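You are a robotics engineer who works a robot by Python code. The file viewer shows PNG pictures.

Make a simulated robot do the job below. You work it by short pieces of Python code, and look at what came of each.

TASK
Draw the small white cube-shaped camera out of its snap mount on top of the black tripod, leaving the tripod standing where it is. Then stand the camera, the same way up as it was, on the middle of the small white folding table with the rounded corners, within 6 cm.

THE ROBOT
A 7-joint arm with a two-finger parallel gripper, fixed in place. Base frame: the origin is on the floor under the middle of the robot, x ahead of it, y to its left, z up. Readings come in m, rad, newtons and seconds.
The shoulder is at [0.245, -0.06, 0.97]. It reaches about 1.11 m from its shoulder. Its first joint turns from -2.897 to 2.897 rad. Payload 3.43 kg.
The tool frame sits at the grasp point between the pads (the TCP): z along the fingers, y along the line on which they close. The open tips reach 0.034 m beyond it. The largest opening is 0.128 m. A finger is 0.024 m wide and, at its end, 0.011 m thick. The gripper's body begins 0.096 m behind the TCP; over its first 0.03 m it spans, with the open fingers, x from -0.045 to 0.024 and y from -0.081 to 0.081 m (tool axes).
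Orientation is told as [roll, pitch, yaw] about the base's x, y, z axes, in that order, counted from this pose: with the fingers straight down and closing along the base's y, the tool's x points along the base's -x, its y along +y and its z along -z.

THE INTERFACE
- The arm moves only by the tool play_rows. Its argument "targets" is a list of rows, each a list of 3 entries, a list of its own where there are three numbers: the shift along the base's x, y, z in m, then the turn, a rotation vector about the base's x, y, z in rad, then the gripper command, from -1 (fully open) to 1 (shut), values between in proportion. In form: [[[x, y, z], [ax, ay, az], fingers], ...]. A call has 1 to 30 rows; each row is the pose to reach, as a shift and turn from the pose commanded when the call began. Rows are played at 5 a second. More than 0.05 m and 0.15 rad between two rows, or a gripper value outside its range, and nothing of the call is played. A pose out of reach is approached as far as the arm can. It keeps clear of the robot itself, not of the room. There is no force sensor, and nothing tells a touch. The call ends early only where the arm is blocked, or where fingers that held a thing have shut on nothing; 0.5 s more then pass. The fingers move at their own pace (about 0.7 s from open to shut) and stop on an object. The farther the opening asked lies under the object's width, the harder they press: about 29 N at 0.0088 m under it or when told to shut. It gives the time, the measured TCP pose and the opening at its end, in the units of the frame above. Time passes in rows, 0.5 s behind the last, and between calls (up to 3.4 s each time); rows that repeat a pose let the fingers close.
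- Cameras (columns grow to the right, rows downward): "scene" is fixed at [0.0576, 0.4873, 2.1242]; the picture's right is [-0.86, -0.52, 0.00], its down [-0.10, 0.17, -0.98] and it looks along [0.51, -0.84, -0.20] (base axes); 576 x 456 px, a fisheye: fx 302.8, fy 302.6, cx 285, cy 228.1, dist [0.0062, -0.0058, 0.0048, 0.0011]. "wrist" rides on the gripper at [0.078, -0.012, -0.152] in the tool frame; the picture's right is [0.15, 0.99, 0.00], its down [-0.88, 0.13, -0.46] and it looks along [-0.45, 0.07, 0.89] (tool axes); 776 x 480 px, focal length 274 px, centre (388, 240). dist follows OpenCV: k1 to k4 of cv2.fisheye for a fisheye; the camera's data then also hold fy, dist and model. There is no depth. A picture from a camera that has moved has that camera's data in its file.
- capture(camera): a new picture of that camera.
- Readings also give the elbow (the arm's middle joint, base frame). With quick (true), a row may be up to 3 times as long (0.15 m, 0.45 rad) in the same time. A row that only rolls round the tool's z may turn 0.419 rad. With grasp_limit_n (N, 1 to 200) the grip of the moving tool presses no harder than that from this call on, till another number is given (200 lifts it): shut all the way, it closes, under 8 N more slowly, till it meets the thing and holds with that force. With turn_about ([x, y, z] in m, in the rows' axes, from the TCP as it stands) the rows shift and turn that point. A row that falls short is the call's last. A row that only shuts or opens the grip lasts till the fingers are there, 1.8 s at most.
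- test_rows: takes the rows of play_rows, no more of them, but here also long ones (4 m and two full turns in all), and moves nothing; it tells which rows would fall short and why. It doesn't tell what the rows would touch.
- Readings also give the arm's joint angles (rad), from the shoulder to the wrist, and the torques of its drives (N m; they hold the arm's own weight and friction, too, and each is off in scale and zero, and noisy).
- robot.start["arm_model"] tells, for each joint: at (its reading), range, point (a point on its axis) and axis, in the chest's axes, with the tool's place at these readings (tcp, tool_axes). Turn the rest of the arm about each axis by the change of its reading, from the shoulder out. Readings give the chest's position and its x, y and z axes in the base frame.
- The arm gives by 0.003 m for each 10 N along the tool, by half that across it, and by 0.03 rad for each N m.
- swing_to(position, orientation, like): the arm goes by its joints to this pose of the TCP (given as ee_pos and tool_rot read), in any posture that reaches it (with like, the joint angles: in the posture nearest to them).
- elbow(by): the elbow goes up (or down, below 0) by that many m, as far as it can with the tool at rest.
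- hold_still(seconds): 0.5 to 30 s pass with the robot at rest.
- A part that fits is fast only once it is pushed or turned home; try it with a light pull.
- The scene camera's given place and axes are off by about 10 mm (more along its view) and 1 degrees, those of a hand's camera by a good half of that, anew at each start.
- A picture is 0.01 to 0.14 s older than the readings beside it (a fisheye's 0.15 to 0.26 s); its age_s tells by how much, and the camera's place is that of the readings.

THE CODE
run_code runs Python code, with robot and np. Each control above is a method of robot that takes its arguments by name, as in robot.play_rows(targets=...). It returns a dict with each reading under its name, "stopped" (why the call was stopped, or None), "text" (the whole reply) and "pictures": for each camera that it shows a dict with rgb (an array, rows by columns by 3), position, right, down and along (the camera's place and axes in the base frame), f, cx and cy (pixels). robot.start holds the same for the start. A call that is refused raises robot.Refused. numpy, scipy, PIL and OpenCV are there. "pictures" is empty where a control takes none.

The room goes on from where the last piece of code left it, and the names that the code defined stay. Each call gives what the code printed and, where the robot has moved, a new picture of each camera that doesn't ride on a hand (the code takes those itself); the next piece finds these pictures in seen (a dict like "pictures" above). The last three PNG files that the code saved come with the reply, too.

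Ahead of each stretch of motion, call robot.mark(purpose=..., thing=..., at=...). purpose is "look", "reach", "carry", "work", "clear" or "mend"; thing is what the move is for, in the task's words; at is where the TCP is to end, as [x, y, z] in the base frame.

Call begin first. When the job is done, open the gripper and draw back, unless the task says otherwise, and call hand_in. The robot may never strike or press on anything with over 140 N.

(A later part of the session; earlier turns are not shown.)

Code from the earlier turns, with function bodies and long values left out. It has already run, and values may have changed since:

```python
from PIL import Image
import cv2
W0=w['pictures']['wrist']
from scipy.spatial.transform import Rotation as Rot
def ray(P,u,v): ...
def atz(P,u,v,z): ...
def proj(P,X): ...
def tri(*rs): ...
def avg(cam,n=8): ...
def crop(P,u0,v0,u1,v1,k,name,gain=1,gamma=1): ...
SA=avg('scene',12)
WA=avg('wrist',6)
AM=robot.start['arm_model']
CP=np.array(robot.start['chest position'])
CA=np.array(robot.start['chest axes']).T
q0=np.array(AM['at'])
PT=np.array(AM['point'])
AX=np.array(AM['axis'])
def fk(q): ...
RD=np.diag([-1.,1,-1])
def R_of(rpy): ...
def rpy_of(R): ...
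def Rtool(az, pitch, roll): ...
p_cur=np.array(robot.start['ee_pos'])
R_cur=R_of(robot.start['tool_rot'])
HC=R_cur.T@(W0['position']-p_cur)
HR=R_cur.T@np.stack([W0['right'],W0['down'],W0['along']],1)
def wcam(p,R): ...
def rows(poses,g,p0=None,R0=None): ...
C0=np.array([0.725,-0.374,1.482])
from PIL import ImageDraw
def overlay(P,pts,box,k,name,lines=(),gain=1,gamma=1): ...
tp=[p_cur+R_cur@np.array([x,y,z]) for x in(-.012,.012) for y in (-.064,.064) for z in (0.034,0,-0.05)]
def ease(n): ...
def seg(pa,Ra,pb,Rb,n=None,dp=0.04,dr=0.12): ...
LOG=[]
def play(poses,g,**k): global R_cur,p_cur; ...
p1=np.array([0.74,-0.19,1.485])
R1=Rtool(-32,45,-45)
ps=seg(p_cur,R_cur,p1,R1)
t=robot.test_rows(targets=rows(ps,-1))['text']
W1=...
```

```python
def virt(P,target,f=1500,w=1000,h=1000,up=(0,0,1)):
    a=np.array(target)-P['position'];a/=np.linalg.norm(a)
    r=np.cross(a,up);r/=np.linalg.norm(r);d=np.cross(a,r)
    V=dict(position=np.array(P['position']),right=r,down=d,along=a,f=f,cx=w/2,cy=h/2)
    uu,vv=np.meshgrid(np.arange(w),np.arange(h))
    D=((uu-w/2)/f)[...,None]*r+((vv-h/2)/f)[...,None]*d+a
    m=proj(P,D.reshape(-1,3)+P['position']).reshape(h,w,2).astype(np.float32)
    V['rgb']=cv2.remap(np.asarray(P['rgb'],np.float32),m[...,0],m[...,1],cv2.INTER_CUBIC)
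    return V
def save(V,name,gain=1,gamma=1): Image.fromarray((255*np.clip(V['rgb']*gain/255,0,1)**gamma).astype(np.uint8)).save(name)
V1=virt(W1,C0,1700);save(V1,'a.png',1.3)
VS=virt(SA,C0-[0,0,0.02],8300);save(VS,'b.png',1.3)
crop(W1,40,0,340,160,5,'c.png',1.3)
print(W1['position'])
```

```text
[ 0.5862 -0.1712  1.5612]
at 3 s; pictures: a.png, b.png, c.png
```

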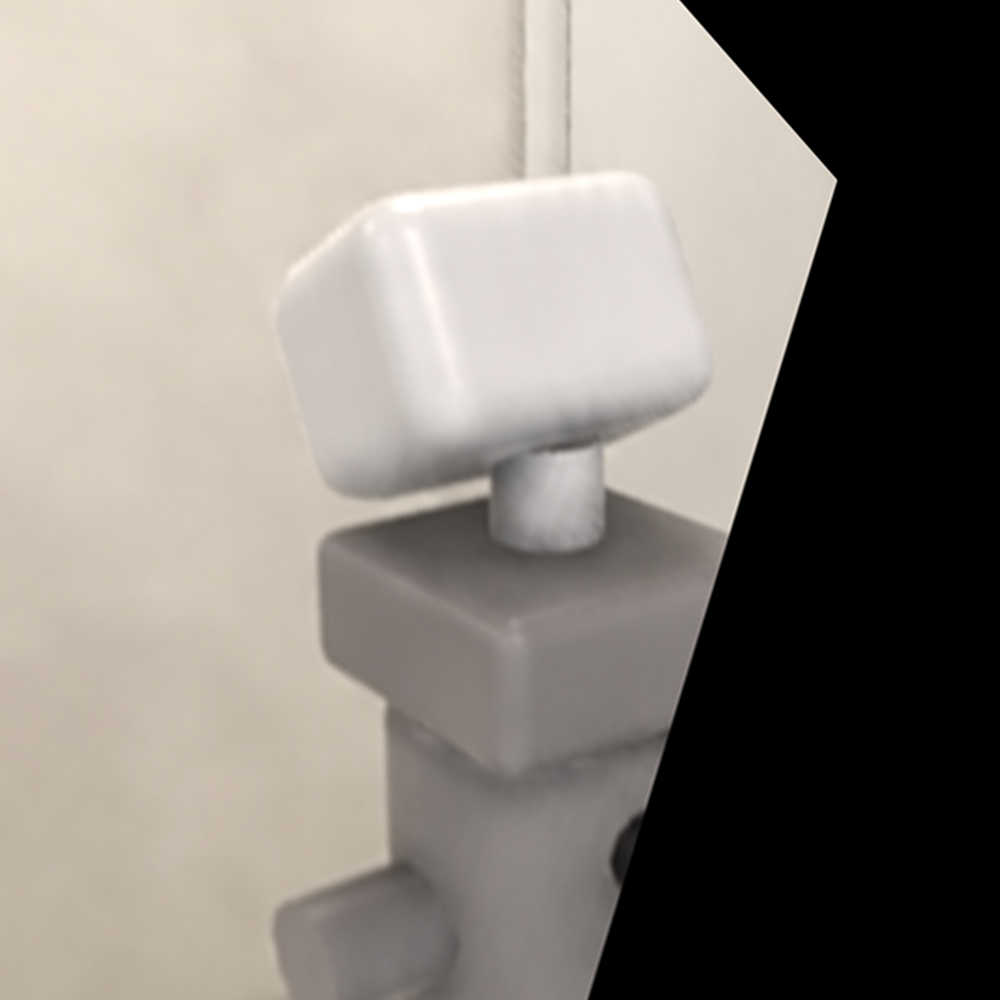

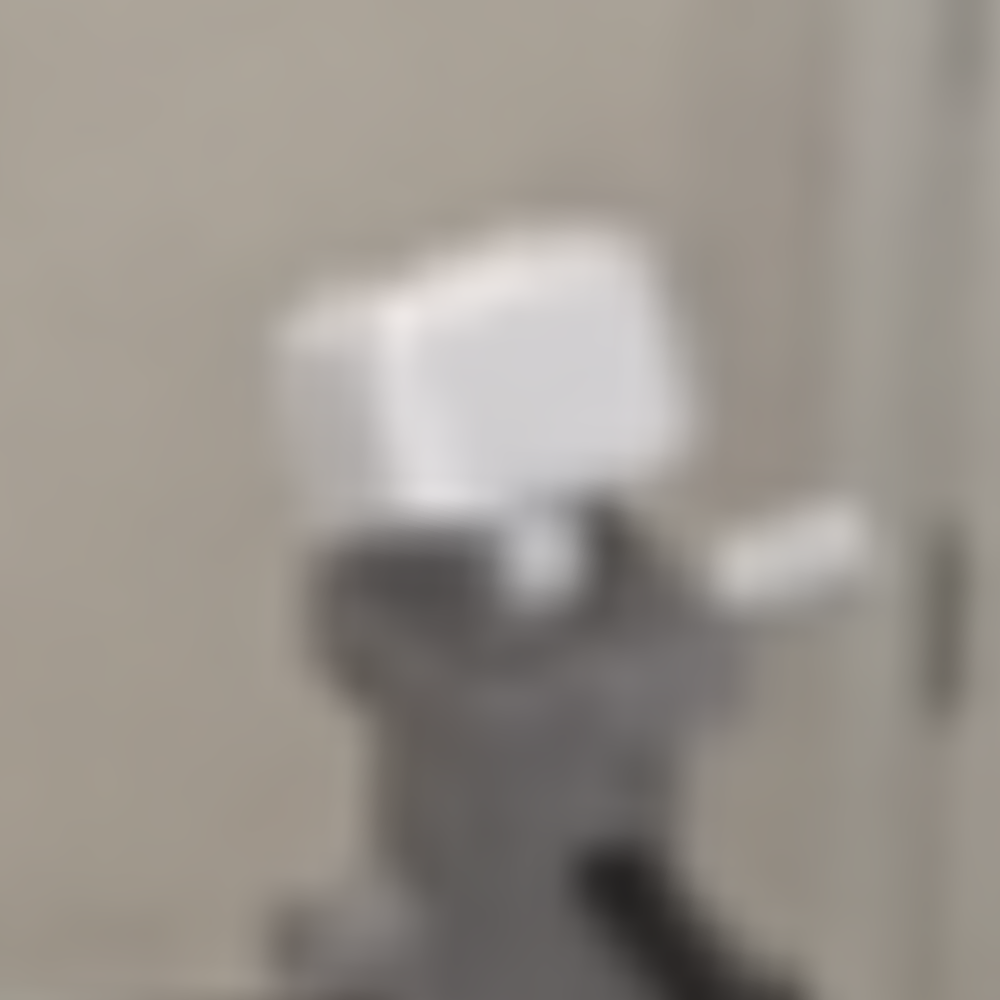

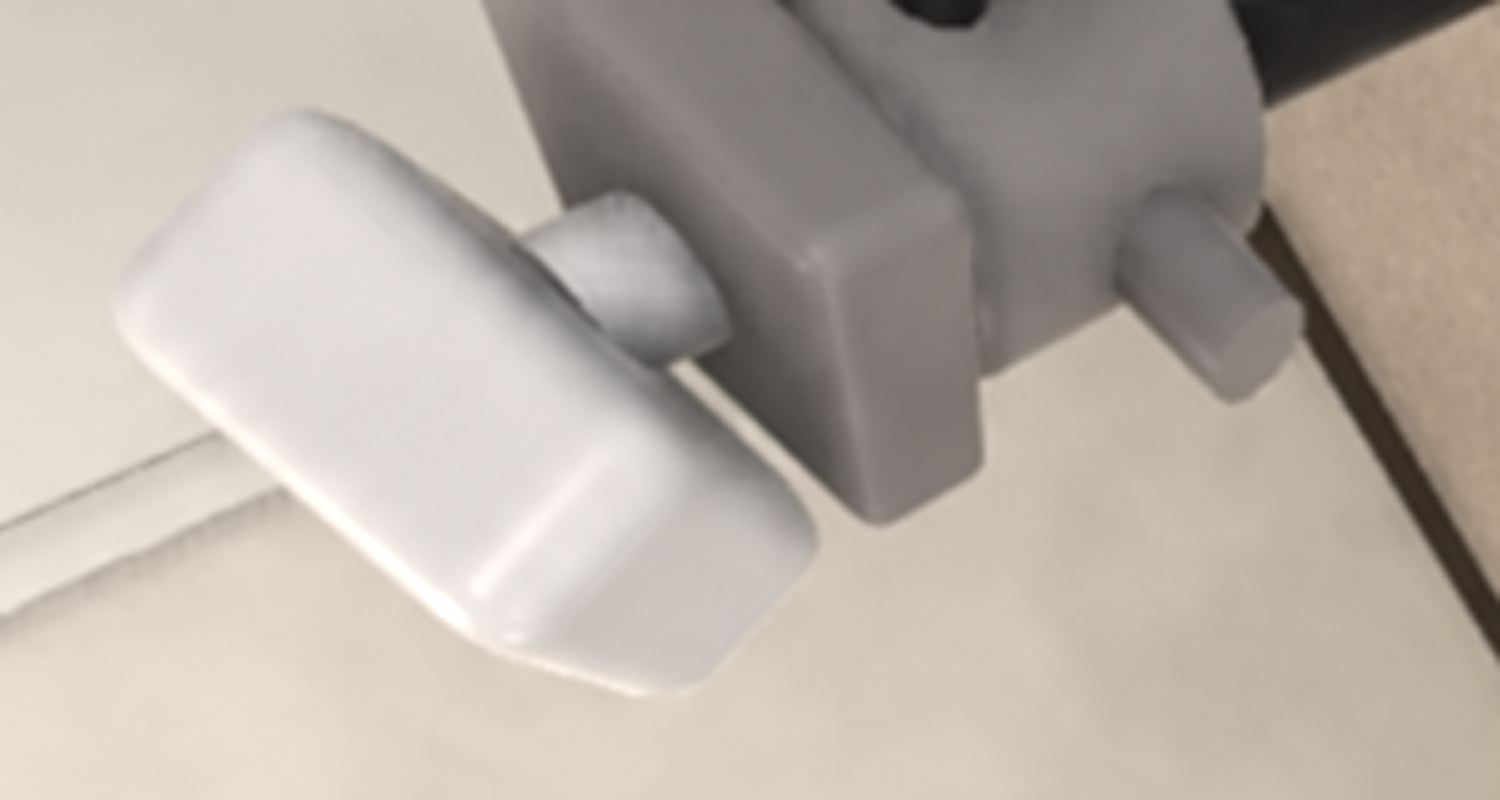

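```python
from scipy.optimize import least_squares
# tripod axis from two bearings
def flat(r):
    o,d=r;o=o.copy();d=d.copy();o[2]=0;d[2]=0;return o,d/np.linalg.norm(d)
axy,_=tri(flat(ray(W0,0,210)),flat(ray(V1,548,500)));print('axis',axy)
print('foot',tri(ray(W0,335,218),ray(W1,1032/2,83/2)))
def onaxis(P,u,v,c):
    o,d=ray(P,u,v);t=((c-o)[:2]@d[:2])/(d[:2]@d[:2]);return o+t*d
print(onaxis(V1,548,530,axy),onaxis(V1,548,530,np.array([0.72,-0.376,0])))
SG=np.array([[a,b,c] for a in(-1,1) for b in(-1,1) for c in(-1,1)])
def boxR(x): return Rot.from_euler('ZYX',x[3:6],degrees=True).as_matrix()
def raydist(x,o,D):
    R=boxR(x);h=x[6:9]/2-x[9]
    ol=R.T@(o-x[:3]);Dl=D@R
    t0=-(Dl@ol);lo=t0-0.06;hi=t0+0.06
    def sd(t):
        q=np.abs(ol+Dl*t[:,None])-h
        return np.linalg.norm(np.maximum(q,0),axis=1)+np.minimum(q.max(1),0)-x[9]
    for i in range(45):
        a=lo+(hi-lo)/3;b=hi-(hi-lo)/3;m=sd(a)<sd(b);hi=np.where(m,b,hi);lo=np.where(m,lo,a)
    return sd((lo+hi)/2)
sil1=[(400,192),(450,186),(500,181),(560,175),(615,170),(645,177),(662,200),(680,250),(698,305),(711,355),(708,388),(680,408),(640,428),(480,480),(440,488),(390,497),(350,496),(322,475),(305,430),(290,375),(274,315),(280,287),(297,263),(330,235),(360,210),(380,197)]
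D1=np.array([ray(V1,*s)[1] for s in sil1])
def res(x):
    R=boxR(x);h=x[6:9]/2-x[9]*0.42
    cs=proj(V1,[x[:3]+R@(h*[-1,1,1]),x[:3]+R@(h*[-1,1,-1])])
    return np.r_[raydist(x,V1['position'],D1)*1000,(np.linalg.norm(x[:3]-V1['position'])-0.25)*1000,(cs-[[372,218],[425,450]]).ravel()*0.02]
for r0 in (-5,0,5):
    s=least_squares(res,np.r_[C0+[0,0,0.02],-25,30,r0,0.04,0.05,0.04,0.006],x_scale=[.01]*3+[10]*3+[.01]*4);print(s.x,s.cost)
xb=s.x
def edges(x):
    R=boxR(x);V=x[:3]+(SG*x[6:9]/2)@R.T
    return [[V[i],V[j]] for i in range(8) for j in range(i) if np.abs(SG[i]-SG[j]).sum()==2]
overlay(V1,[],(0,0,1000,1000),1,'a.png',edges(xb),1.3)
```

```text
axis [ 0.7048 -0.3559  0.    ]
foot (array([ 1.3727, -0.4257, -0.3071]), [0.007326383397247134, 0.007326383397246862])
[ 0.7047 -0.356   1.4862] [ 0.7183 -0.3771  1.4776]
[  0.7255  -0.3716   1.5073 -28.6169  30.6391  -3.3205   0.036    0.0481
   0.0333  -0.0006] 2.5284253204653107
[  0.7251  -0.3721   1.5078 -21.1275  28.7561  -0.9818   0.0397   0.053
   0.0371   0.0081] 0.5450602498795439
[  0.7251  -0.3721   1.5078 -21.1275  28.7561  -0.9818   0.0397   0.053
   0.0371   0.0081] 0.5450602500640029
at 3 s; pictures: a.png
```

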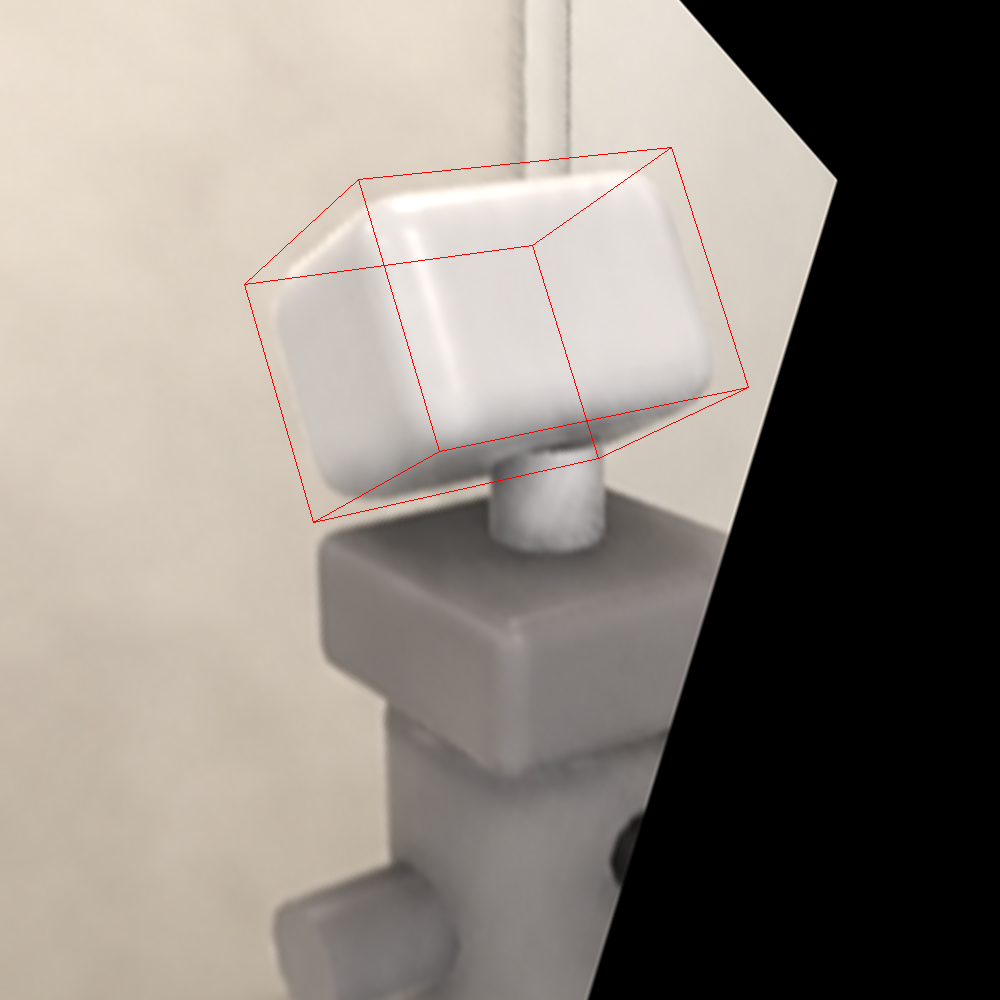

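```python
C=xb[:3].copy()
for pit in (42,45,48,50,52,55):
    Rp=Rtool(-21,42,-180);Rg=Rtool(-21,pit,-180)
    pg=C-0.02*Rg[:,2]+0.003*Rg[:,0]
    ps=seg(p_cur,R_cur,C-0.10*Rp[:,2],Rp,n=10)+[(pg,Rg)]+[(pg+[0,0,0.01*i],Rg) for i in range(1,8)]
    print(pit,robot.test_rows(targets=rows(ps,-1))['text'])
f=fk(np.array(LOG[-1]['joint angles']));print(f[0],LOG[-1]['ee_pos'],f[1].T@(LOG[-1]['ee_pos']-f[0]),f[2])
def handpts(p,R,w):
    L=[[x,s*(w/2+t),z] for x in(-.012,.012) for s in(-1,1) for t in(0,0.016) for z in np.linspace(-0.096,0.034,8)]
    L+=[[x,y,z] for x in(-.045,.024) for y in np.linspace(-.081,.081,9) for z in(-.096,-.126,-.16)]
    L+=[list(HC+[0.02,0,0.01])]
    return p+np.array(L)@R.T
def boxdist(x,P):
    q=np.abs((P-x[:3])@boxR(x))-x[6:9]/2
    return np.linalg.norm(np.maximum(q,0),axis=1)
Rp=Rtool(-21,42,-180)
for p,R in seg(p_cur,R_cur,C-0.11*Rp[:,2],Rp,n=12):
    xn=xb.copy();xn[:3]=[0.711,-0.352,1.513]
    H=handpts(p,R,0.11);print(p,boxdist(xb,H).min().round(3),boxdist(xn,H).min().round(3),H[:,2].min().round(3))
```

```text
42 would fall short: row 16, 17, 18 (row 16: joint 3, 7 at its end (1 is at the shoulder); short by 0.011 m and 0.0 rad; no clear posture reaches the last pose from here; it does with the tool turned by [-0.192, -0.489, 0.0] rad about the base axes)
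45 would fall short: row 14, 15, 16, 17, 18 (row 14: joint 3 at its end (1 is at the shoulder); short by 0.009 m and 0.0 rad; no clear posture reaches the last pose from here; it does with the tool turned by [-0.192, -0.489, 0.0] rad about the base axes)
48 would fall short: row 13, 14, 15, 16, 17, 18 (row 13: joint 3 at its end (1 is at the shoulder); short by 0.012 m and 0.0 rad; no clear posture reaches the last pose from here; it does with the tool turned by [-0.192, -0.489, 0.0] rad about the base axes)
50 would fall short: row 12, 13, 14, 15, 16, 17, 18 (row 12: joint 3 at its end (1 is at the shoulder); short by 0.012 m and 0.0 rad; no clear posture reaches the last pose from here; it does with the tool turned by [-0.192, -0.489, 0.0] rad about the base axes)
52 would fall short: row 11, 12, 13, 14, 15, 16, 17, 18 (row 11: joint 3 at its end (1 is at the shoulder); short by 0.022 m and 0.052 rad; no clear posture reaches the last pose from here; it does with the tool turned by [-0.192, -0.489, 0.0] rad about the base axes)
55 would fall short: row 11, 12, 13, 14, 15, 16, 17, 18 (row 11: joint 3, 7 at its end (1 is at the shoulder); short by 0.039 m and 0.105 rad; no clear posture reaches the last pose from here)
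[ 0.7166 -0.1908  1.4988] [0.7368, -0.1906, 1.4866] [-0.0098  0.0054  0.0208] [[ 0.245  -0.0598  0.8219]
 [ 0.245  -0.0598  0.9719]
 [ 0.2622 -0.0576  1.1075]
 [ 0.3364 -0.0757  1.42  ]
 [ 0.5101 -0.1651  1.6742]
 [ 0.5633 -0.0972  1.6741]
 [ 0.6061 -0.1233  1.6252]]
[ 0.7353 -0.1979  1.49  ] 0.077 0.063 1.421
[ 0.729  -0.2084  1.4966] 0.073 0.059 1.424
[ 0.7215 -0.221   1.5046] 0.069 0.056 1.429
[ 0.713  -0.2353  1.5136] 0.07 0.058 1.438
[ 0.7038 -0.2506  1.5232] 0.068 0.056 1.447
[ 0.6944 -0.2664  1.5332] 0.061 0.043 1.458
[ 0.6849 -0.2822  1.5432] 0.046 0.028 1.473
[ 0.6758 -0.2975  1.5529] 0.042 0.021 1.489
[ 0.6673 -0.3118  1.5619] 0.044 0.025 1.507
[ 0.6597 -0.3244  1.5698] 0.048 0.035 1.524
[ 0.6535 -0.3349  1.5765] 0.054 0.039 1.539
[ 0.6488 -0.3428  1.5815] 0.06 0.038 1.55
at 3 s; pictures: scene
```

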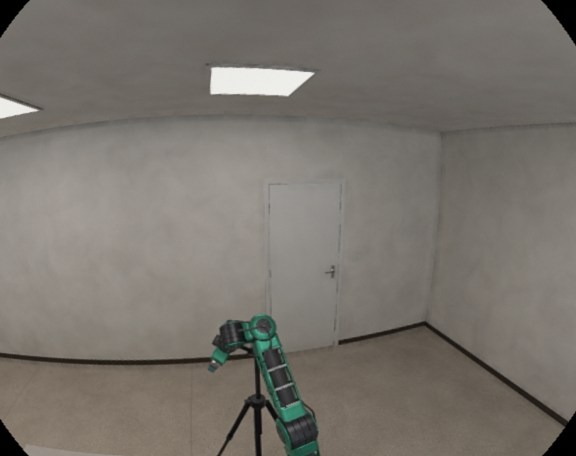

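```python
def gcmd(w): return 1-2*w/0.128
Rp=Rtool(-21,41,-180)
pp=C-0.115*Rtool(-21,34,0)[:,2]+np.array([0,0.005,0])
n=18
ps=[]
for s in ease(n):
    p=p_cur+s*(pp-p_cur)+np.sin(np.pi*s)*np.array([-0.022,0.012,0.008])
    ps.append((p,Rtool(-32+11*s,45-4*s,-45-135*s)))
mx=max(Rot.from_matrix(b[1]@a[1].T).magnitude() for a,b in zip(ps,ps[1:]));print(mx)
n=22;ps=[];gs=[]
for s in ease(n):
    p=p_cur+s*(pp-p_cur)+np.sin(np.pi*s)*np.array([-0.022,0.012,0.008])
    ps.append((p,Rtool(-32+11*s,45-4*s,-45-135*s)));gs.append(gcmd(0.128-0.04*min(1,2*s)))
print(min(min(boxdist(b,handpts(p,R,(1-g)*0.064)).min() for b in (xb,xn)) for (p,R),g in zip(ps,gs)))
t=robot.test_rows(targets=rows(ps,gs))['text'];print(t)
if t.startswith('every'):
    robot.mark(purpose='reach',thing='small white cube-shaped camera',at=list(pp))
    r=play(ps,gs)
    W2=avg('wrist',6)
    crop(W2,0,0,776,480,2,'a.png')
    V2=virt(W2,C-[0,0,0.01],1500);overlay(V2,[],(0,0,1000,1000),1,'b.png',edges(xb),1.2)
```

```text
0.17265436690517416
0.04103771987794943
every row is in reach
time_s: 7.9
ee_pos: [0.6345, -0.3322, 1.5739]
tool_rot: [0.001, 0.84, 2.78]
grip_width: 0.0878
joint angles: [-0.951, -0.159, -1.45, 0.745, -0.389, 1.573, -2.955]
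joint torques: [0.0, 3.37, 1.59, -9.36, 0.27, -1.29, -0.05]
elbow: [0.2413, -0.1359, 1.4206]
joints allow a turn about the tool's z of: [6.283, -0.698]
chest position: [0.2579, 0.0002, 0.9682]
chest axes: [[0.9999, 0.0, -0.0137], [0.0, 1.0, 0.0], [0.0137, 0.0, 0.9999]]
err [-0.0016  0.0007  0.0017] [0.0048 0.0145 0.0042]
at 8 s; pictures: scene, a.png, b.png
```

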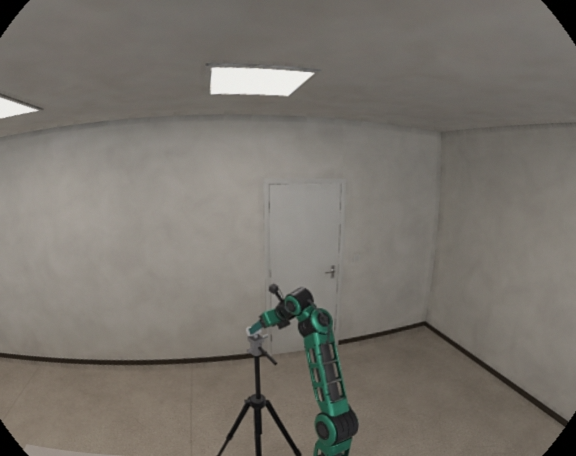

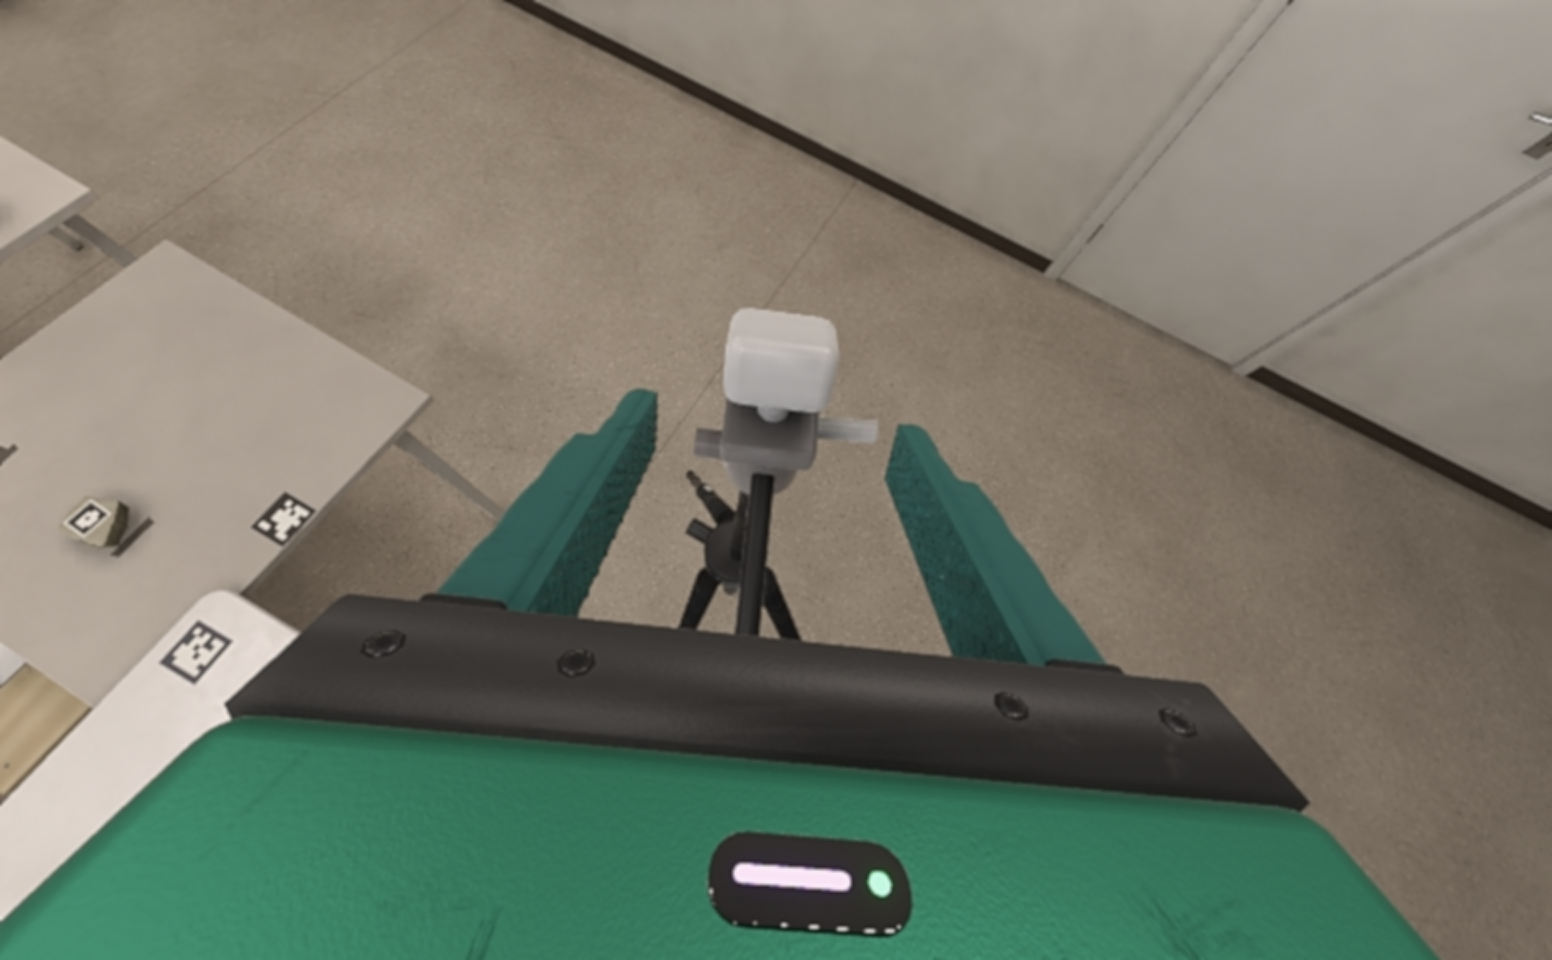

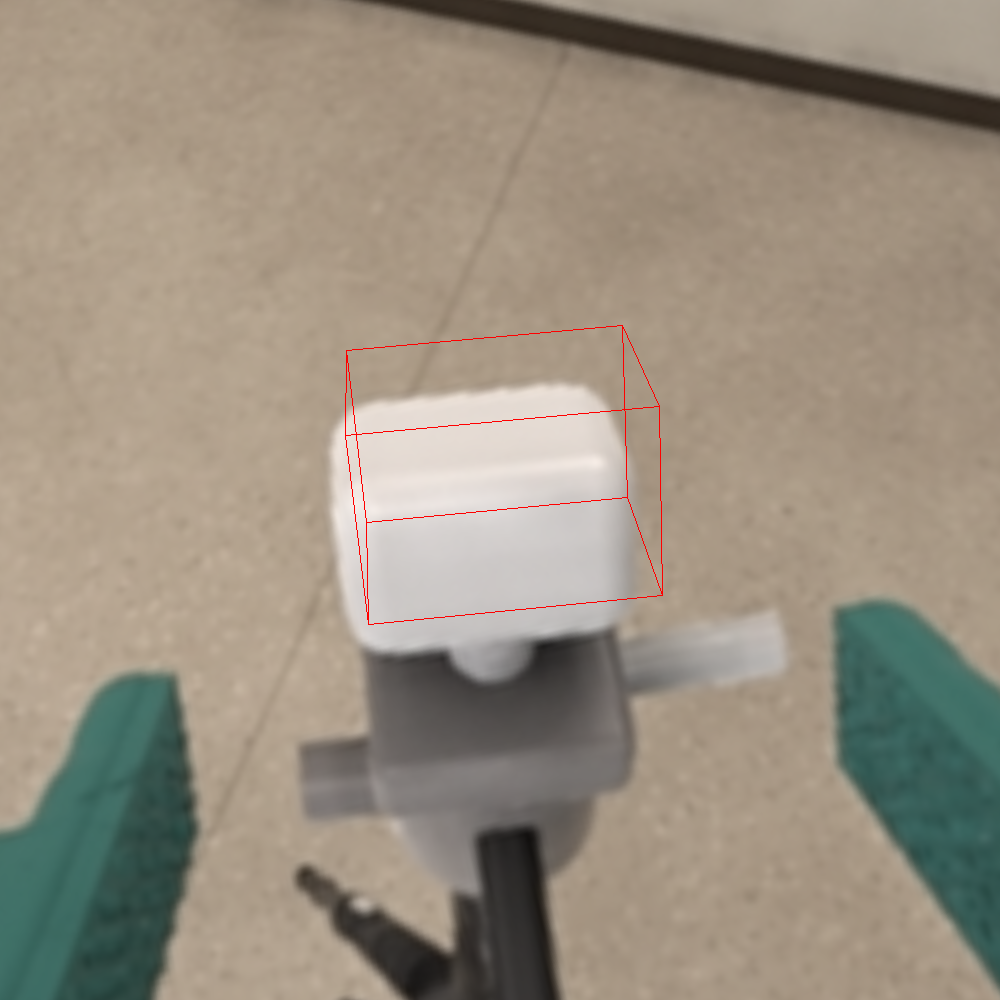

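```python
def sheet(items,name,h=20,k=10,cols=4):
    n=len(items);im=Image.new('RGB',(cols*2*h*k,((n+cols-1)//cols)*2*h*k))
    for i,(P,u,v) in enumerate(items):
        uu,vv=np.meshgrid((np.arange(2*h*k)-h*k)/k+u,(np.arange(2*h*k)-h*k)/k+v)
        a=cv2.remap(np.asarray(P['rgb'],np.float32),uu.astype(np.float32),vv.astype(np.float32),cv2.INTER_CUBIC)
        t=Image.fromarray(np.clip(a*1.1,0,255).astype(np.uint8));d=ImageDraw.Draw(t)
        d.ellipse([h*k-3,h*k-3,h*k+3,h*k+3],outline='red');d.text((4,4),f'{i}: {u:.1f},{v:.1f}',fill='yellow')
        im.paste(t,((i%cols)*2*h*k,(i//cols)*2*h*k))
    im.save(name)
items=[(WA,614,227),(W2,98,326),(W1,708,206),(W2,142,260),(WA,447,318),(W1,567,195),(W2,215,199),(W1,580,307),(W2,83,120),(WA,335,218),(W1,516,42),(W2,345,237)]
sheet(items,'a.png',h=25,k=8)
sheet([(WA,300,207),(WA,472,228),(W2,328,210),(W2,446,226)],'b.png',h=25,k=8)
```

```text
at 8 s; pictures: a.png, b.png
```

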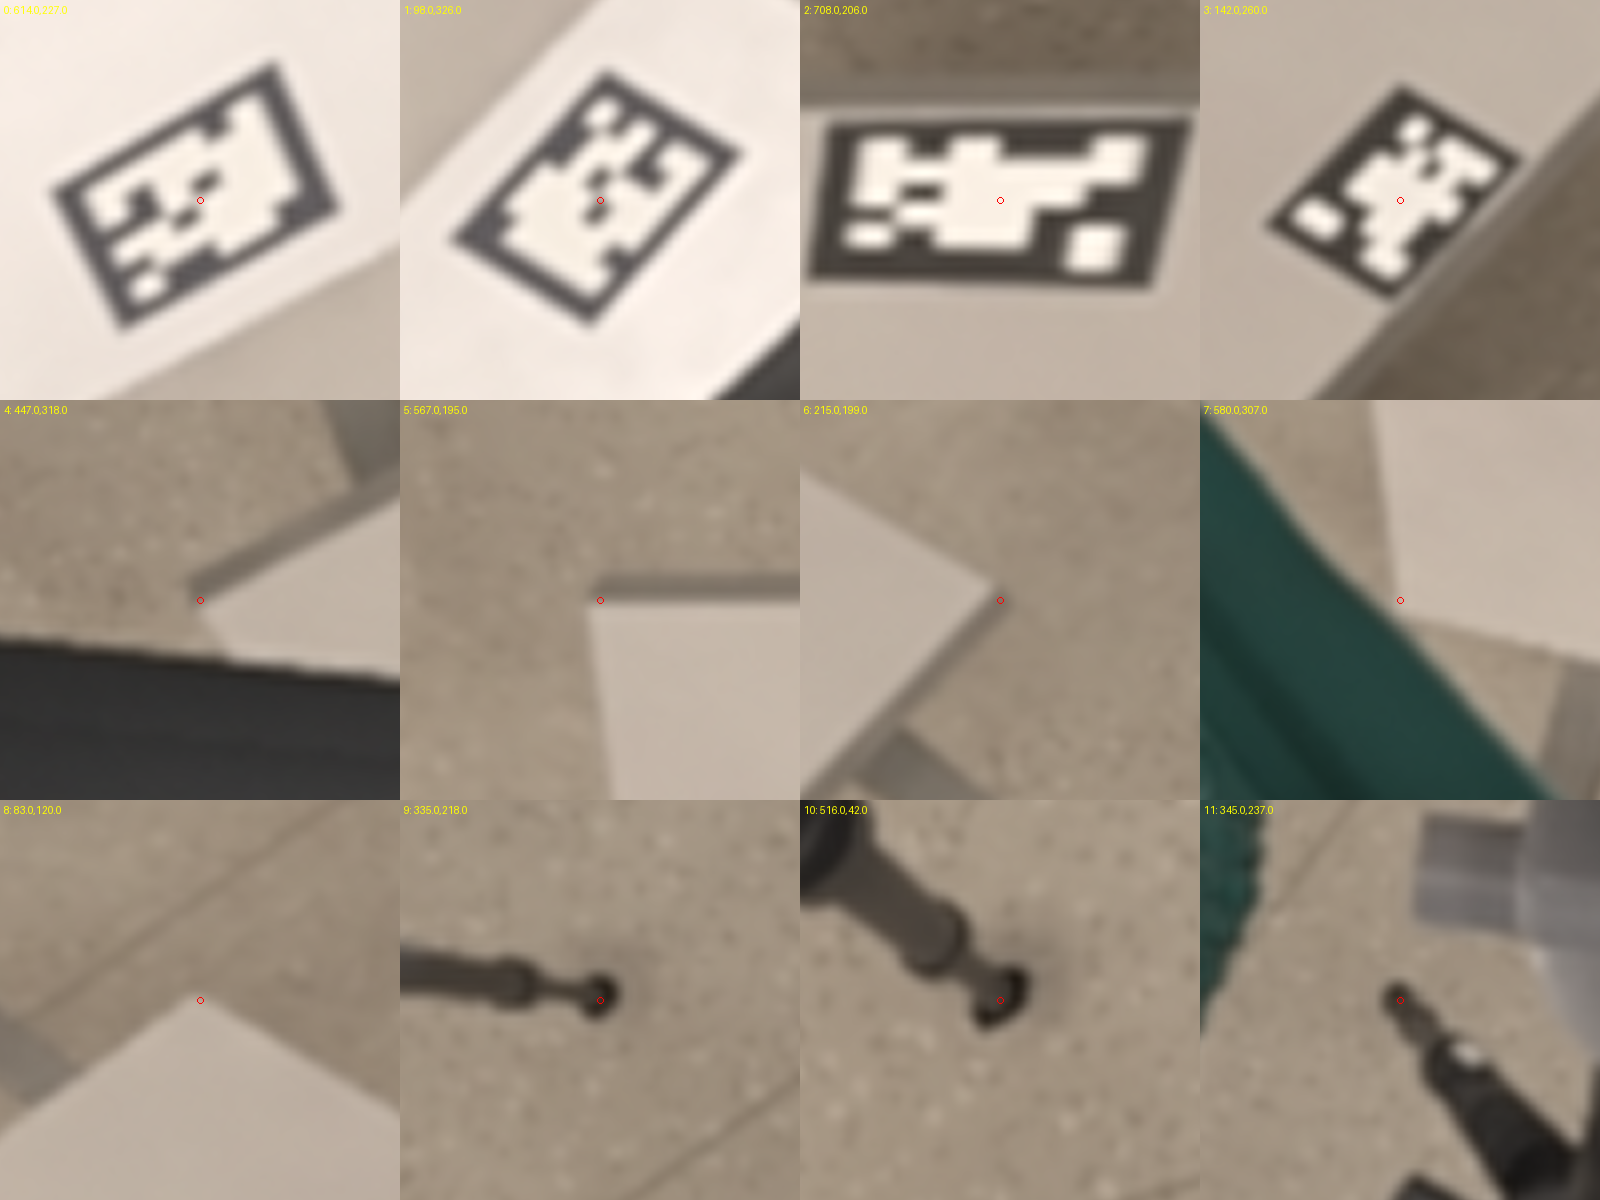

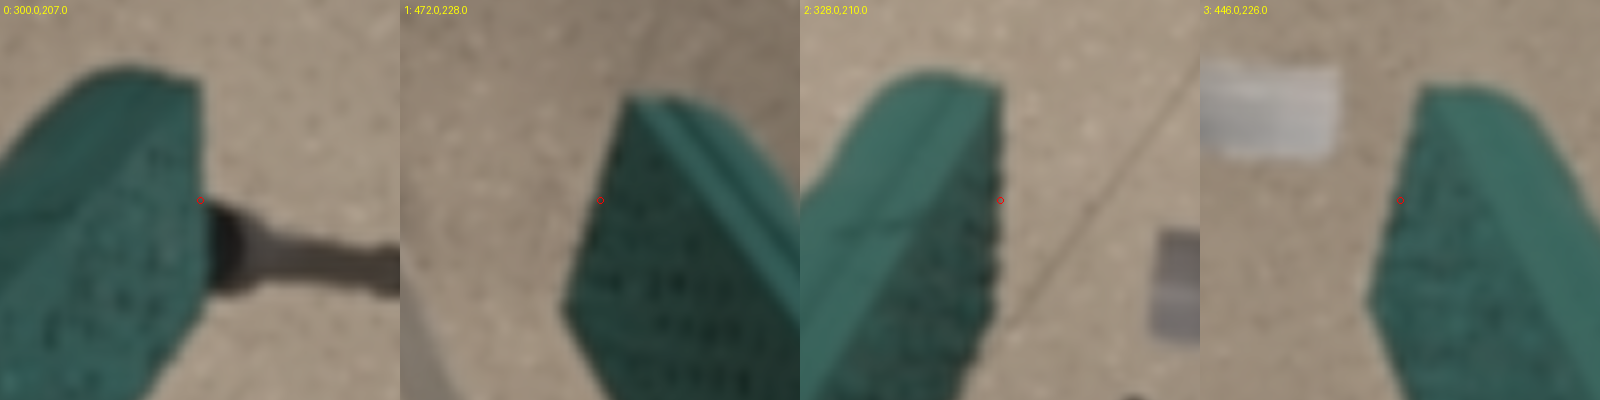

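```python
def sp(i,x,y): 
    P,u,v=items[i];return (u+(x-(i%4)*400-200)/8,v+(y-(i//4)*400-200)/8)
VIEWS=[WA,W1,W2]
OBS={'mA':{0:sp(0,50,190),2:sp(1,744,153)},'mB':{0:sp(0,276,60),2:sp(1,591,328)},'mC':{0:sp(0,342,210),2:sp(1,449,238)},'mD':{0:sp(0,122,333),2:sp(1,606,69)},
'gA':{1:sp(2,827,122),2:sp(3,1524,159)},'gB':{1:sp(2,1194,118),2:sp(3,1392,301)},'gC':{1:sp(2,1151,290),2:sp(3,1263,225)},'gD':{1:sp(2,807,280),2:sp(3,1401,83)},
'g1':{0:sp(4,196,607),1:sp(5,587,604),2:sp(6,996,586)},'g2':{1:sp(7,1399,613),2:sp(8,198,993)},
'foot':{0:sp(9,597,996),1:sp(10,1001,997),2:sp(11,1397,999)}}
FING=[([.012,-.0639,.034],(300+1/8,207-117/8)),([-.012,-.0639,.034],(300+7/8,207+112/8)),([.012,.0639,.034],(472+26/8,228-105/8)),([-.012,.0639,.034],(472-40/8,228+110/8)),
([.012,-.0439,.034],(328+2/8,210-113/8)),([-.012,-.0439,.034],(328-4/8,210+112/8)),([.012,.0439,.034],(446+21/8,226-114/8)),([-.012,.0439,.034],(446-34/8,226+102/8))]
# nominal hand-eye: mean of readings
HCn=np.array([0.078,-0.012,-0.152])
def corr(P,he,dv=np.zeros(6)):
    A=np.stack([P['right'],P['down'],P['along']],1)
    Q=dict(P);Q['position']=P['position']+A@(he[3:6]+dv[3:]);A=A@Rot.from_rotvec(he[:3]+dv[:3]).as_matrix()
    Q['right'],Q['down'],Q['along']=A.T;Q['f']=P['f']*(1+he[6]);Q['cx']=387.5;Q['cy']=239.5
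    return Q
for P,r in ((W1,LOG[0]),(W2,LOG[1])):
    R=R_of(r['tool_rot']);print(R.T@(P['position']-r['ee_pos']),R.T@P['along'],R.T@P['right'])
TOOLC=dict(position=HCn,right=HR[:,0],down=HR[:,1],along=HR[:,2],f=W0['f'],cx=388.,cy=240.)
def bundle(sr=0.003,st=0.0012,sf=0.005):
    names=list(OBS);nv=len(VIEWS)
    X0=[tri(*[ray(VIEWS[i],*uv) for i,uv in OBS[n].items()])[0] for n in names]
    def f(x):
        he=x[:7];dv=x[7:7+6*nv].reshape(nv,6);X=dict(zip(names,x[7+6*nv:].reshape(-1,3)))
        Q=[corr(P,he,d) for P,d in zip(VIEWS,dv)]
        r=[he[:3]/0.01,he[3:6]/0.005,[he[6]/sf],dv[:,:3].ravel()/sr,dv[:,3:].ravel()/st]
        for n in names:
            for i,uv in OBS[n].items(): r.append((proj(Q[i],X[n])[0]-uv)/0.35)
        T=corr(TOOLC,he)
        for p,uv in FING: r.append((proj(T,np.array(p))[0]-uv)/1.5)
        r.append([(X['foot'][2]-0.012)/0.005])
        for c in 'mg':
            z=np.array([X[n][2] for n in names if n[0]==c]);r.append((z-z.mean())/0.001)
        return np.concatenate(r)
    s=least_squares(f,np.r_[np.zeros(7+6*nv),np.ravel(X0)],x_scale=0.01)
    sd=np.sqrt(np.diag(np.linalg.inv(s.jac.T@s.jac)))
    x=s.x;he=x[:7];dv=x[7:7+6*nv].reshape(nv,6);X=dict(zip(names,x[7+6*nv:].reshape(-1,3)))
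    print('cost',s.cost,len(s.fun)-len(x),'he',he,sd[:7]);print(dv)
    for n,e in zip(names,sd[7+6*nv:].reshape(-1,3)): print(n,X[n],e)
    return he,[corr(P,he,d) for P,d in zip(VIEWS,dv)],X
he,Q,X=bundle()
def back(V,P,pts): return [proj(P,V['position']+ray(V,*s)[1])[0] for s in pts]
sil2=[(380,401),(420,396),(470,391),(520,386),(560,383),(590,390),(608,415),(624,452),(631,490),(632,540),(631,590),(622,622),(595,633),(550,638),(430,650),(385,653),(358,640),(346,600),(338,540),(332,480),(333,440),(350,412)]
u1=back(V1,W1,sil1);u2=back(V2,W2,sil2)
DD=[(Q[1]['position'],np.array([ray(Q[1],*s)[1] for s in u1])),(Q[2]['position'],np.array([ray(Q[2],*s)[1] for s in u2]))]
s=least_squares(lambda x:np.concatenate([raydist(x,o,D)*1000 for o,D in DD]),xb,x_scale=[.01]*3+[10]*3+[.01]*4);print(s.x,s.cost,0.3*np.sqrt(np.diag(np.linalg.inv(s.jac.T@s.jac))))
xb2=s.x
print('stem',tri(ray(Q[1],*back(V1,W1,[(548,531)])[0]),ray(Q[2],*back(V2,W2,[(491,648)])[0])))
print('plate corner',tri(ray(Q[1],*back(V1,W1,[(512,625)])[0]),ray(Q[2],*back(V2,W2,[(380,768)])[0])))
V2c=virt(Q[2],xb2[:3],2500);overlay(V2c,[],(0,0,1000,1000),1,'b.png',edges(xb2),1.2)
V1c=virt(Q[1],xb2[:3],2200);overlay(V1c,[],(0,0,1000,1000),1,'a.png',edges(xb2),1.2)
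S2=avg('scene',8);crop(S2,230,275,350,395,9,'c.png',1.3)
```

```text
[ 0.0764 -0.0124 -0.1504] [-0.4515  0.0652  0.8899] [0.1464 0.9892 0.0017]
[ 0.0776 -0.0113 -0.1527] [-0.4482  0.0677  0.8914] [ 0.1461  0.9893 -0.0016]
cost 4.408765088143885 42 he [-0.0047 -0.003   0.0064  0.0011  0.0003 -0.0027 -0.0002] [0.0022 0.0023 0.0039 0.0007 0.0006 0.0015 0.0033]
[[-0.0008 -0.0008  0.0002 -0.0003  0.     -0.    ]
 [ 0.0005  0.001   0.0001  0.0003 -0.     -0.0002]
 [ 0.0004 -0.0005  0.0002 -0.0001 -0.0002 -0.    ]]
mA [0.8529 0.4303 0.7274] [0.0055 0.0101 0.0131]
mB [0.7983 0.4807 0.7274] [0.005  0.0108 0.0131]
mC [0.8464 0.5318 0.7274] [0.0057 0.0116 0.0131]
mD [0.9008 0.4813 0.7274] [0.0062 0.0108 0.0131]
gA [1.0731 0.3368 0.6813] [0.0067 0.0067 0.0111]
gB [1.0159 0.3913 0.6812] [0.0061 0.0073 0.0111]
gC [1.0662 0.444  0.6812] [0.0068 0.0079 0.0111]
gD [1.123  0.389  0.6812] [0.0073 0.0073 0.0111]
g1 [1.2753 0.1292 0.6812] [0.0089 0.0045 0.011 ]
g2 [1.7708 0.6251 0.6812] [0.0147 0.01   0.0111]
foot [ 1.2433 -0.3751  0.012 ] [0.0043 0.0036 0.0049]
Traceback (most recent call last):
  File "code12", line 47, in <module>
    s=least_squares(lambda x:np.concatenate([raydist(x,o,D)*1000 for o,D in DD]),xb,x_scale=[.01]*3+[10]*3+[.01]*4);print(s.x,s.cost,0.3*np.sqrt(np.diag(np.linalg.inv(s.jac.T@s.jac))))
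                                                                                                                                                         ~~~~~~~~~~~~~^^^^^^^^^^^^^^^
numpy.linalg.LinAlgError: Singular matrix
at 8 s; pictures: none, as the robot has not moved
```

```python
print(s.x,s.cost)
print('stem',tri(ray(Q[1],*back(V1,W1,[(548,531)])[0]),ray(Q[2],*back(V2,W2,[(491,648)])[0])))
print('plate corner',tri(ray(Q[1],*back(V1,W1,[(512,625)])[0]),ray(Q[2],*back(V2,W2,[(380,768)])[0])))
x0=xb.copy();x0[:3]=tri(ray(Q[1],*back(V1,W1,[(492,335)])[0]),ray(Q[2],*back(V2,W2,[(483,515)])[0]))[0];print(x0)
s=least_squares(lambda x:np.concatenate([raydist(x,o,D)*1000 for o,D in DD]+[[(x[9]-0.008)*100]]),x0,x_scale=[.01]*3+[10]*3+[.01]*4,method='lm');print(s.x,s.cost,0.3*np.sqrt(np.diag(np.linalg.pinv(s.jac.T@s.jac))))
xb2=s.x
V2c=virt(Q[2],xb2[:3],2500);overlay(V2c,[],(0,0,1000,1000),1,'b.png',edges(xb2),1.2)
V1c=virt(Q[1],xb2[:3],2200);overlay(V1c,[],(0,0,1000,1000),1,'a.png',edges(xb2),1.2)
S2=avg('scene',8);crop(S2,230,275,350,395,9,'c.png',1.3)
```

```text
[  0.7165  -0.3637   1.5096 -15.0969  29.8035   2.9338   0.0341   0.0482
   0.0327  -0.0038] 9.94651286609642
stem (array([ 0.704 , -0.3594,  1.4838]), [0.0016041501346405647, 0.0016041501346404459])
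plate corner (array([ 0.6913, -0.3307,  1.4824]), [0.0011278774168502182, 0.0011278774168503528])
[  0.7166  -0.3643   1.5093 -21.1275  28.7561  -0.9818   0.0397   0.053
   0.0371   0.0081]
[  0.7165  -0.3637   1.5096 -13.7349  29.9742   4.0342   0.0344   0.048
   0.0326  -0.0049] 10.820581493945575 [0.0002 0.0001 0.0001 0.25   0.2474 0.2384 0.0005 0.0002 0.0002 0.003 ]
at 8 s; pictures: b.png, a.png, c.png
```

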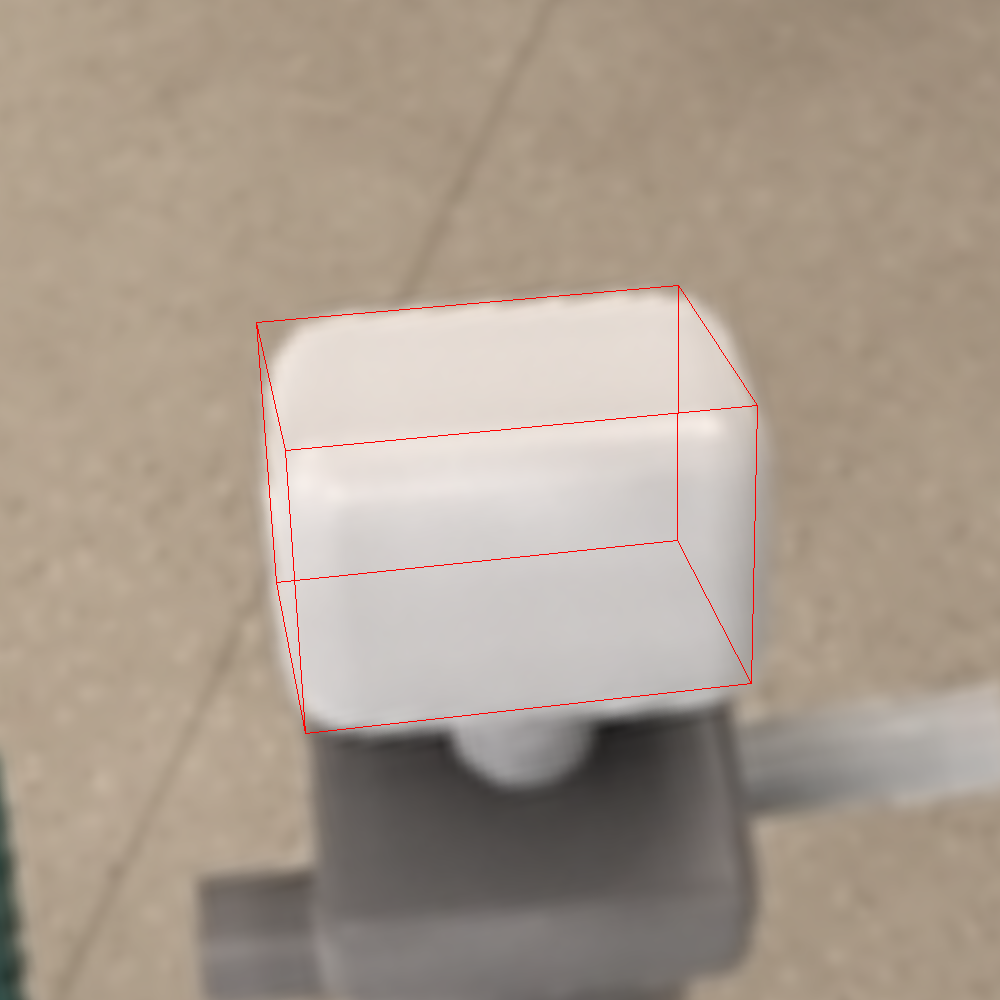

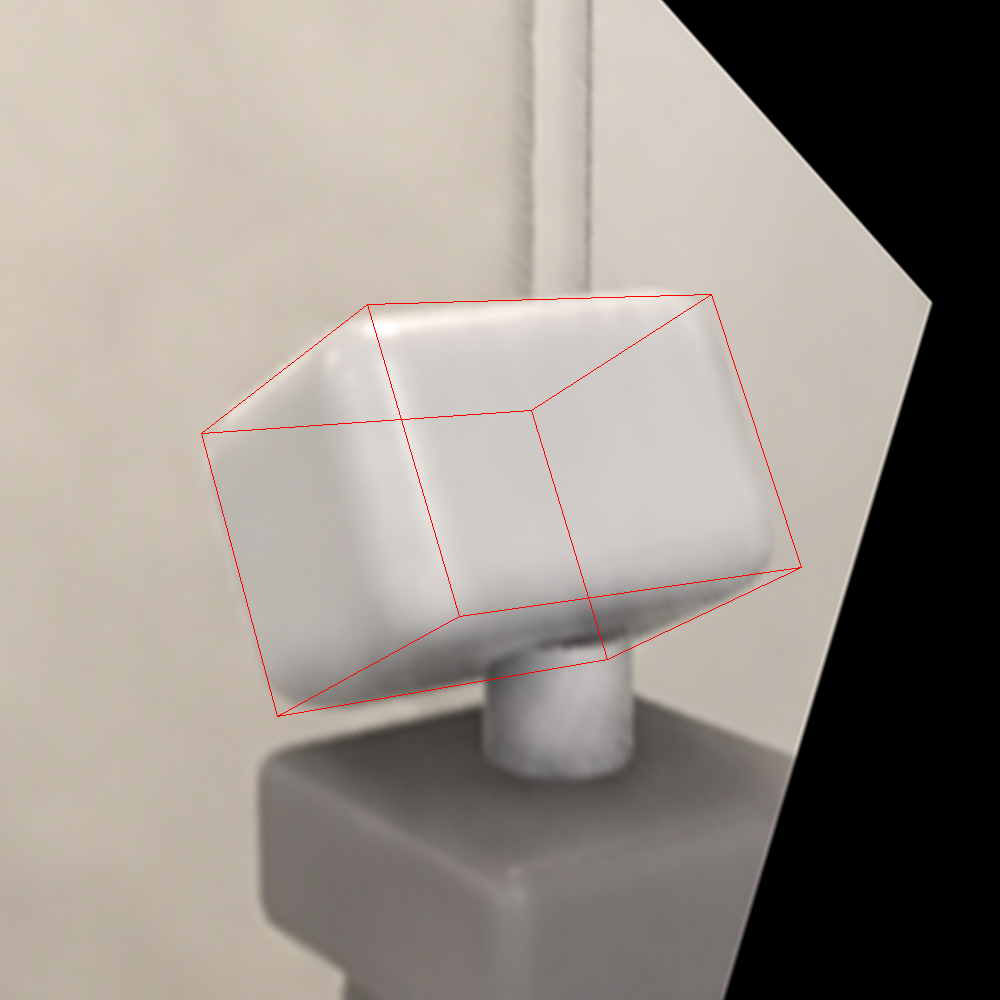

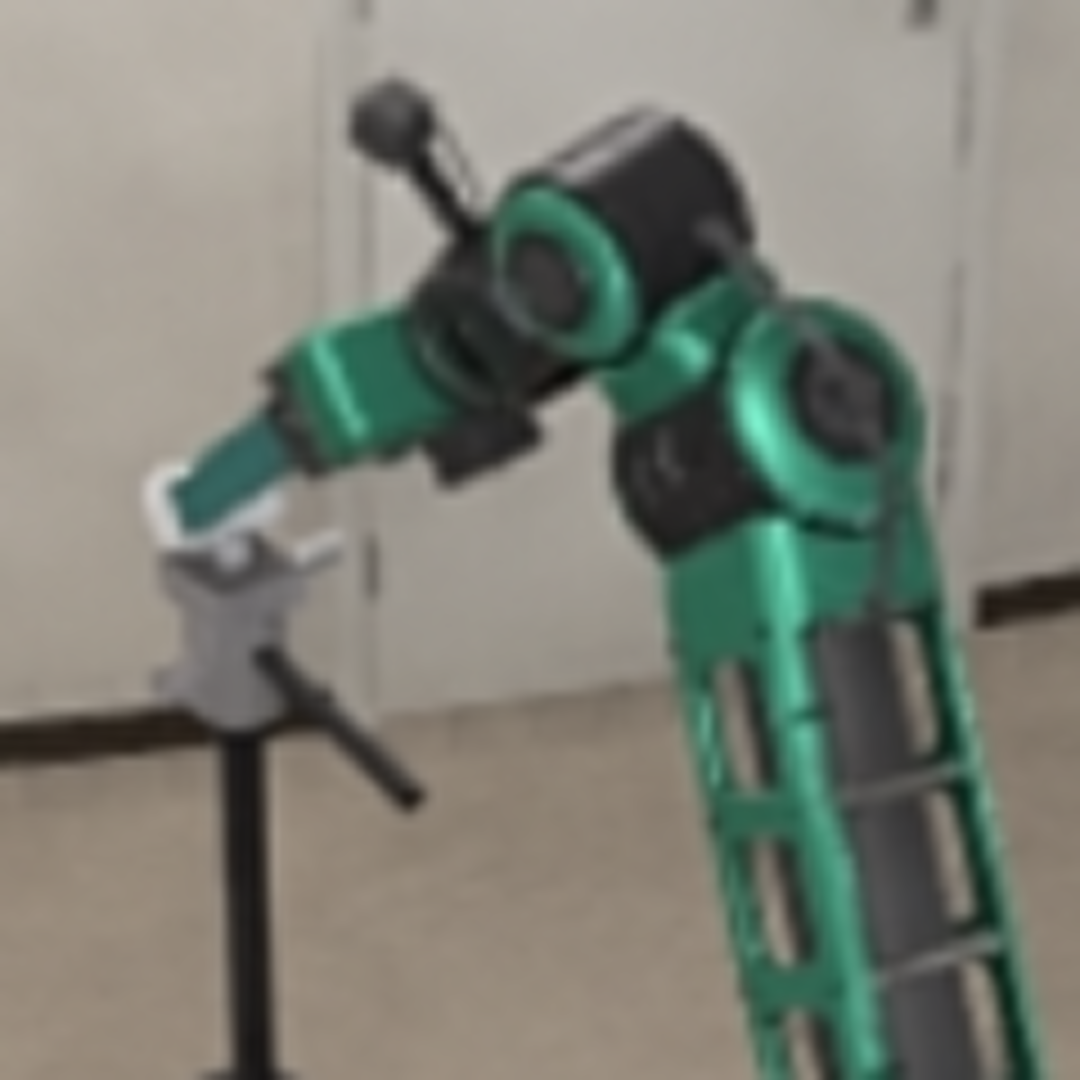

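```python
def res2(x,roll0=False):
    return np.concatenate([raydist(x,DD[0][0]+x[10:13],DD[0][1])*1000/0.2,raydist(x,DD[1][0],DD[1][1])*1000/0.3,x[10:13]/0.002,[x[5]/(0.1 if roll0 else 10)]])
lb=np.full(13,-np.inf);lb[9]=0.004
for r0 in (False,True):
    s=least_squares(res2,np.r_[x0,0,0,0],args=(r0,),x_scale=[.01]*3+[10]*3+[.01]*7,bounds=(lb,np.inf));print(s.x,s.cost,np.sqrt(np.diag(np.linalg.pinv(s.jac.T@s.jac))))
xb2=s.x[:10];C=xb2[:3].copy();AZ=xb2[3]
overlay(V2c,[],(0,0,1000,1000),1,'b.png',edges(xb2),1.2)
# plate edges' azimuth
for V,P,Qi,a,b in ((V1,W1,Q[1],(322,655),(495,775)),(V1,W1,Q[1],(330,535),(490,497)),(V2,W2,Q[2],(400,812),(610,790)),(V2,W2,Q[2],(625,631),(775,610))):
    A,B=[atz(Qi,*uv,1.47) for uv in back(V,P,[a,b])];print(A,B,np.degrees(np.arctan2(*(B-A)[1::-1])))
for pit in (43,45,47,49):
    Rg=Rtool(AZ,pit,-180)
    pg=C-0.02*Rg[:,2]+0.004*Rg[:,0]
    ps=seg(p_cur,R_cur,pg,Rg,n=5)+[(pg+[0,0,0.005*i],Rg) for i in range(1,13)]
    print(pit,robot.test_rows(targets=rows(ps,-0.3))['text'])
```

```text
[  0.7143  -0.3642   1.5108 -20.6683  27.9372  -0.267    0.0398   0.0507
   0.0362   0.0076  -0.0047   0.0009   0.0014] 19.037872286481313 [0.0013 0.0006 0.0021 0.5325 0.4202 0.3751 0.0006 0.0005 0.0004 0.0003
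 0.0004 0.0013 0.0016]
[  0.7143  -0.3641   1.5109 -20.3992  28.0672  -0.0172   0.0398   0.0507
   0.0361   0.0076  -0.0048   0.001    0.0015] 19.266794216478953 [0.0013 0.0006 0.0021 0.3717 0.3716 0.0966 0.0006 0.0005 0.0004 0.0003
 0.0004 0.0013 0.0016]
[ 0.7255 -0.3328  1.47  ] [ 0.6856 -0.3166  1.47  ] 157.9198919286176
[ 0.7569 -0.3722  1.47  ] [ 0.7463 -0.4035  1.47  ] -108.69763296746515
[ 0.6857 -0.3323  1.47  ] [ 0.6716 -0.3696  1.47  ] -110.7255785910677
[ 0.7002 -0.3891  1.47  ] [ 0.6905 -0.4188  1.47  ] -108.10791358604949
43 would fall short: row 14, 15, 16, 17 (row 14: joint 3, 7 at its end (1 is at the shoulder); short by 0.005 m and 0.0 rad; no clear posture reaches the last pose from here; it does with the tool turned by [0.105, -0.436, 0.279] rad about the base axes)
45 would fall short: row 12, 13, 14, 15, 16, 17 (row 12: joint 3 at its end (1 is at the shoulder); short by 0.006 m and 0.0 rad; no clear posture reaches the last pose from here; it does with the tool turned by [-0.175, -0.489, 0.0] rad about the base axes)
47 would fall short: row 10, 11, 12, 13, 14, 15, 16, 17 (row 10: joint 3 at its end (1 is at the shoulder); short by 0.006 m and 0.0 rad; no clear posture reaches the last pose from here; it does with the tool turned by [-0.175, -0.489, 0.0] rad about the base axes)
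49 would fall short: row 8, 9, 10, 11, 12, 13, 14, 15, 16, 17 (row 8: joint 3 at its end (1 is at the shoulder); short by 0.006 m and 0.0 rad; no clear posture reaches the last pose from here; it does with the tool turned by [-0.175, -0.489, 0.0] rad about the base axes)
at 8 s; pictures: scene, b.png
```

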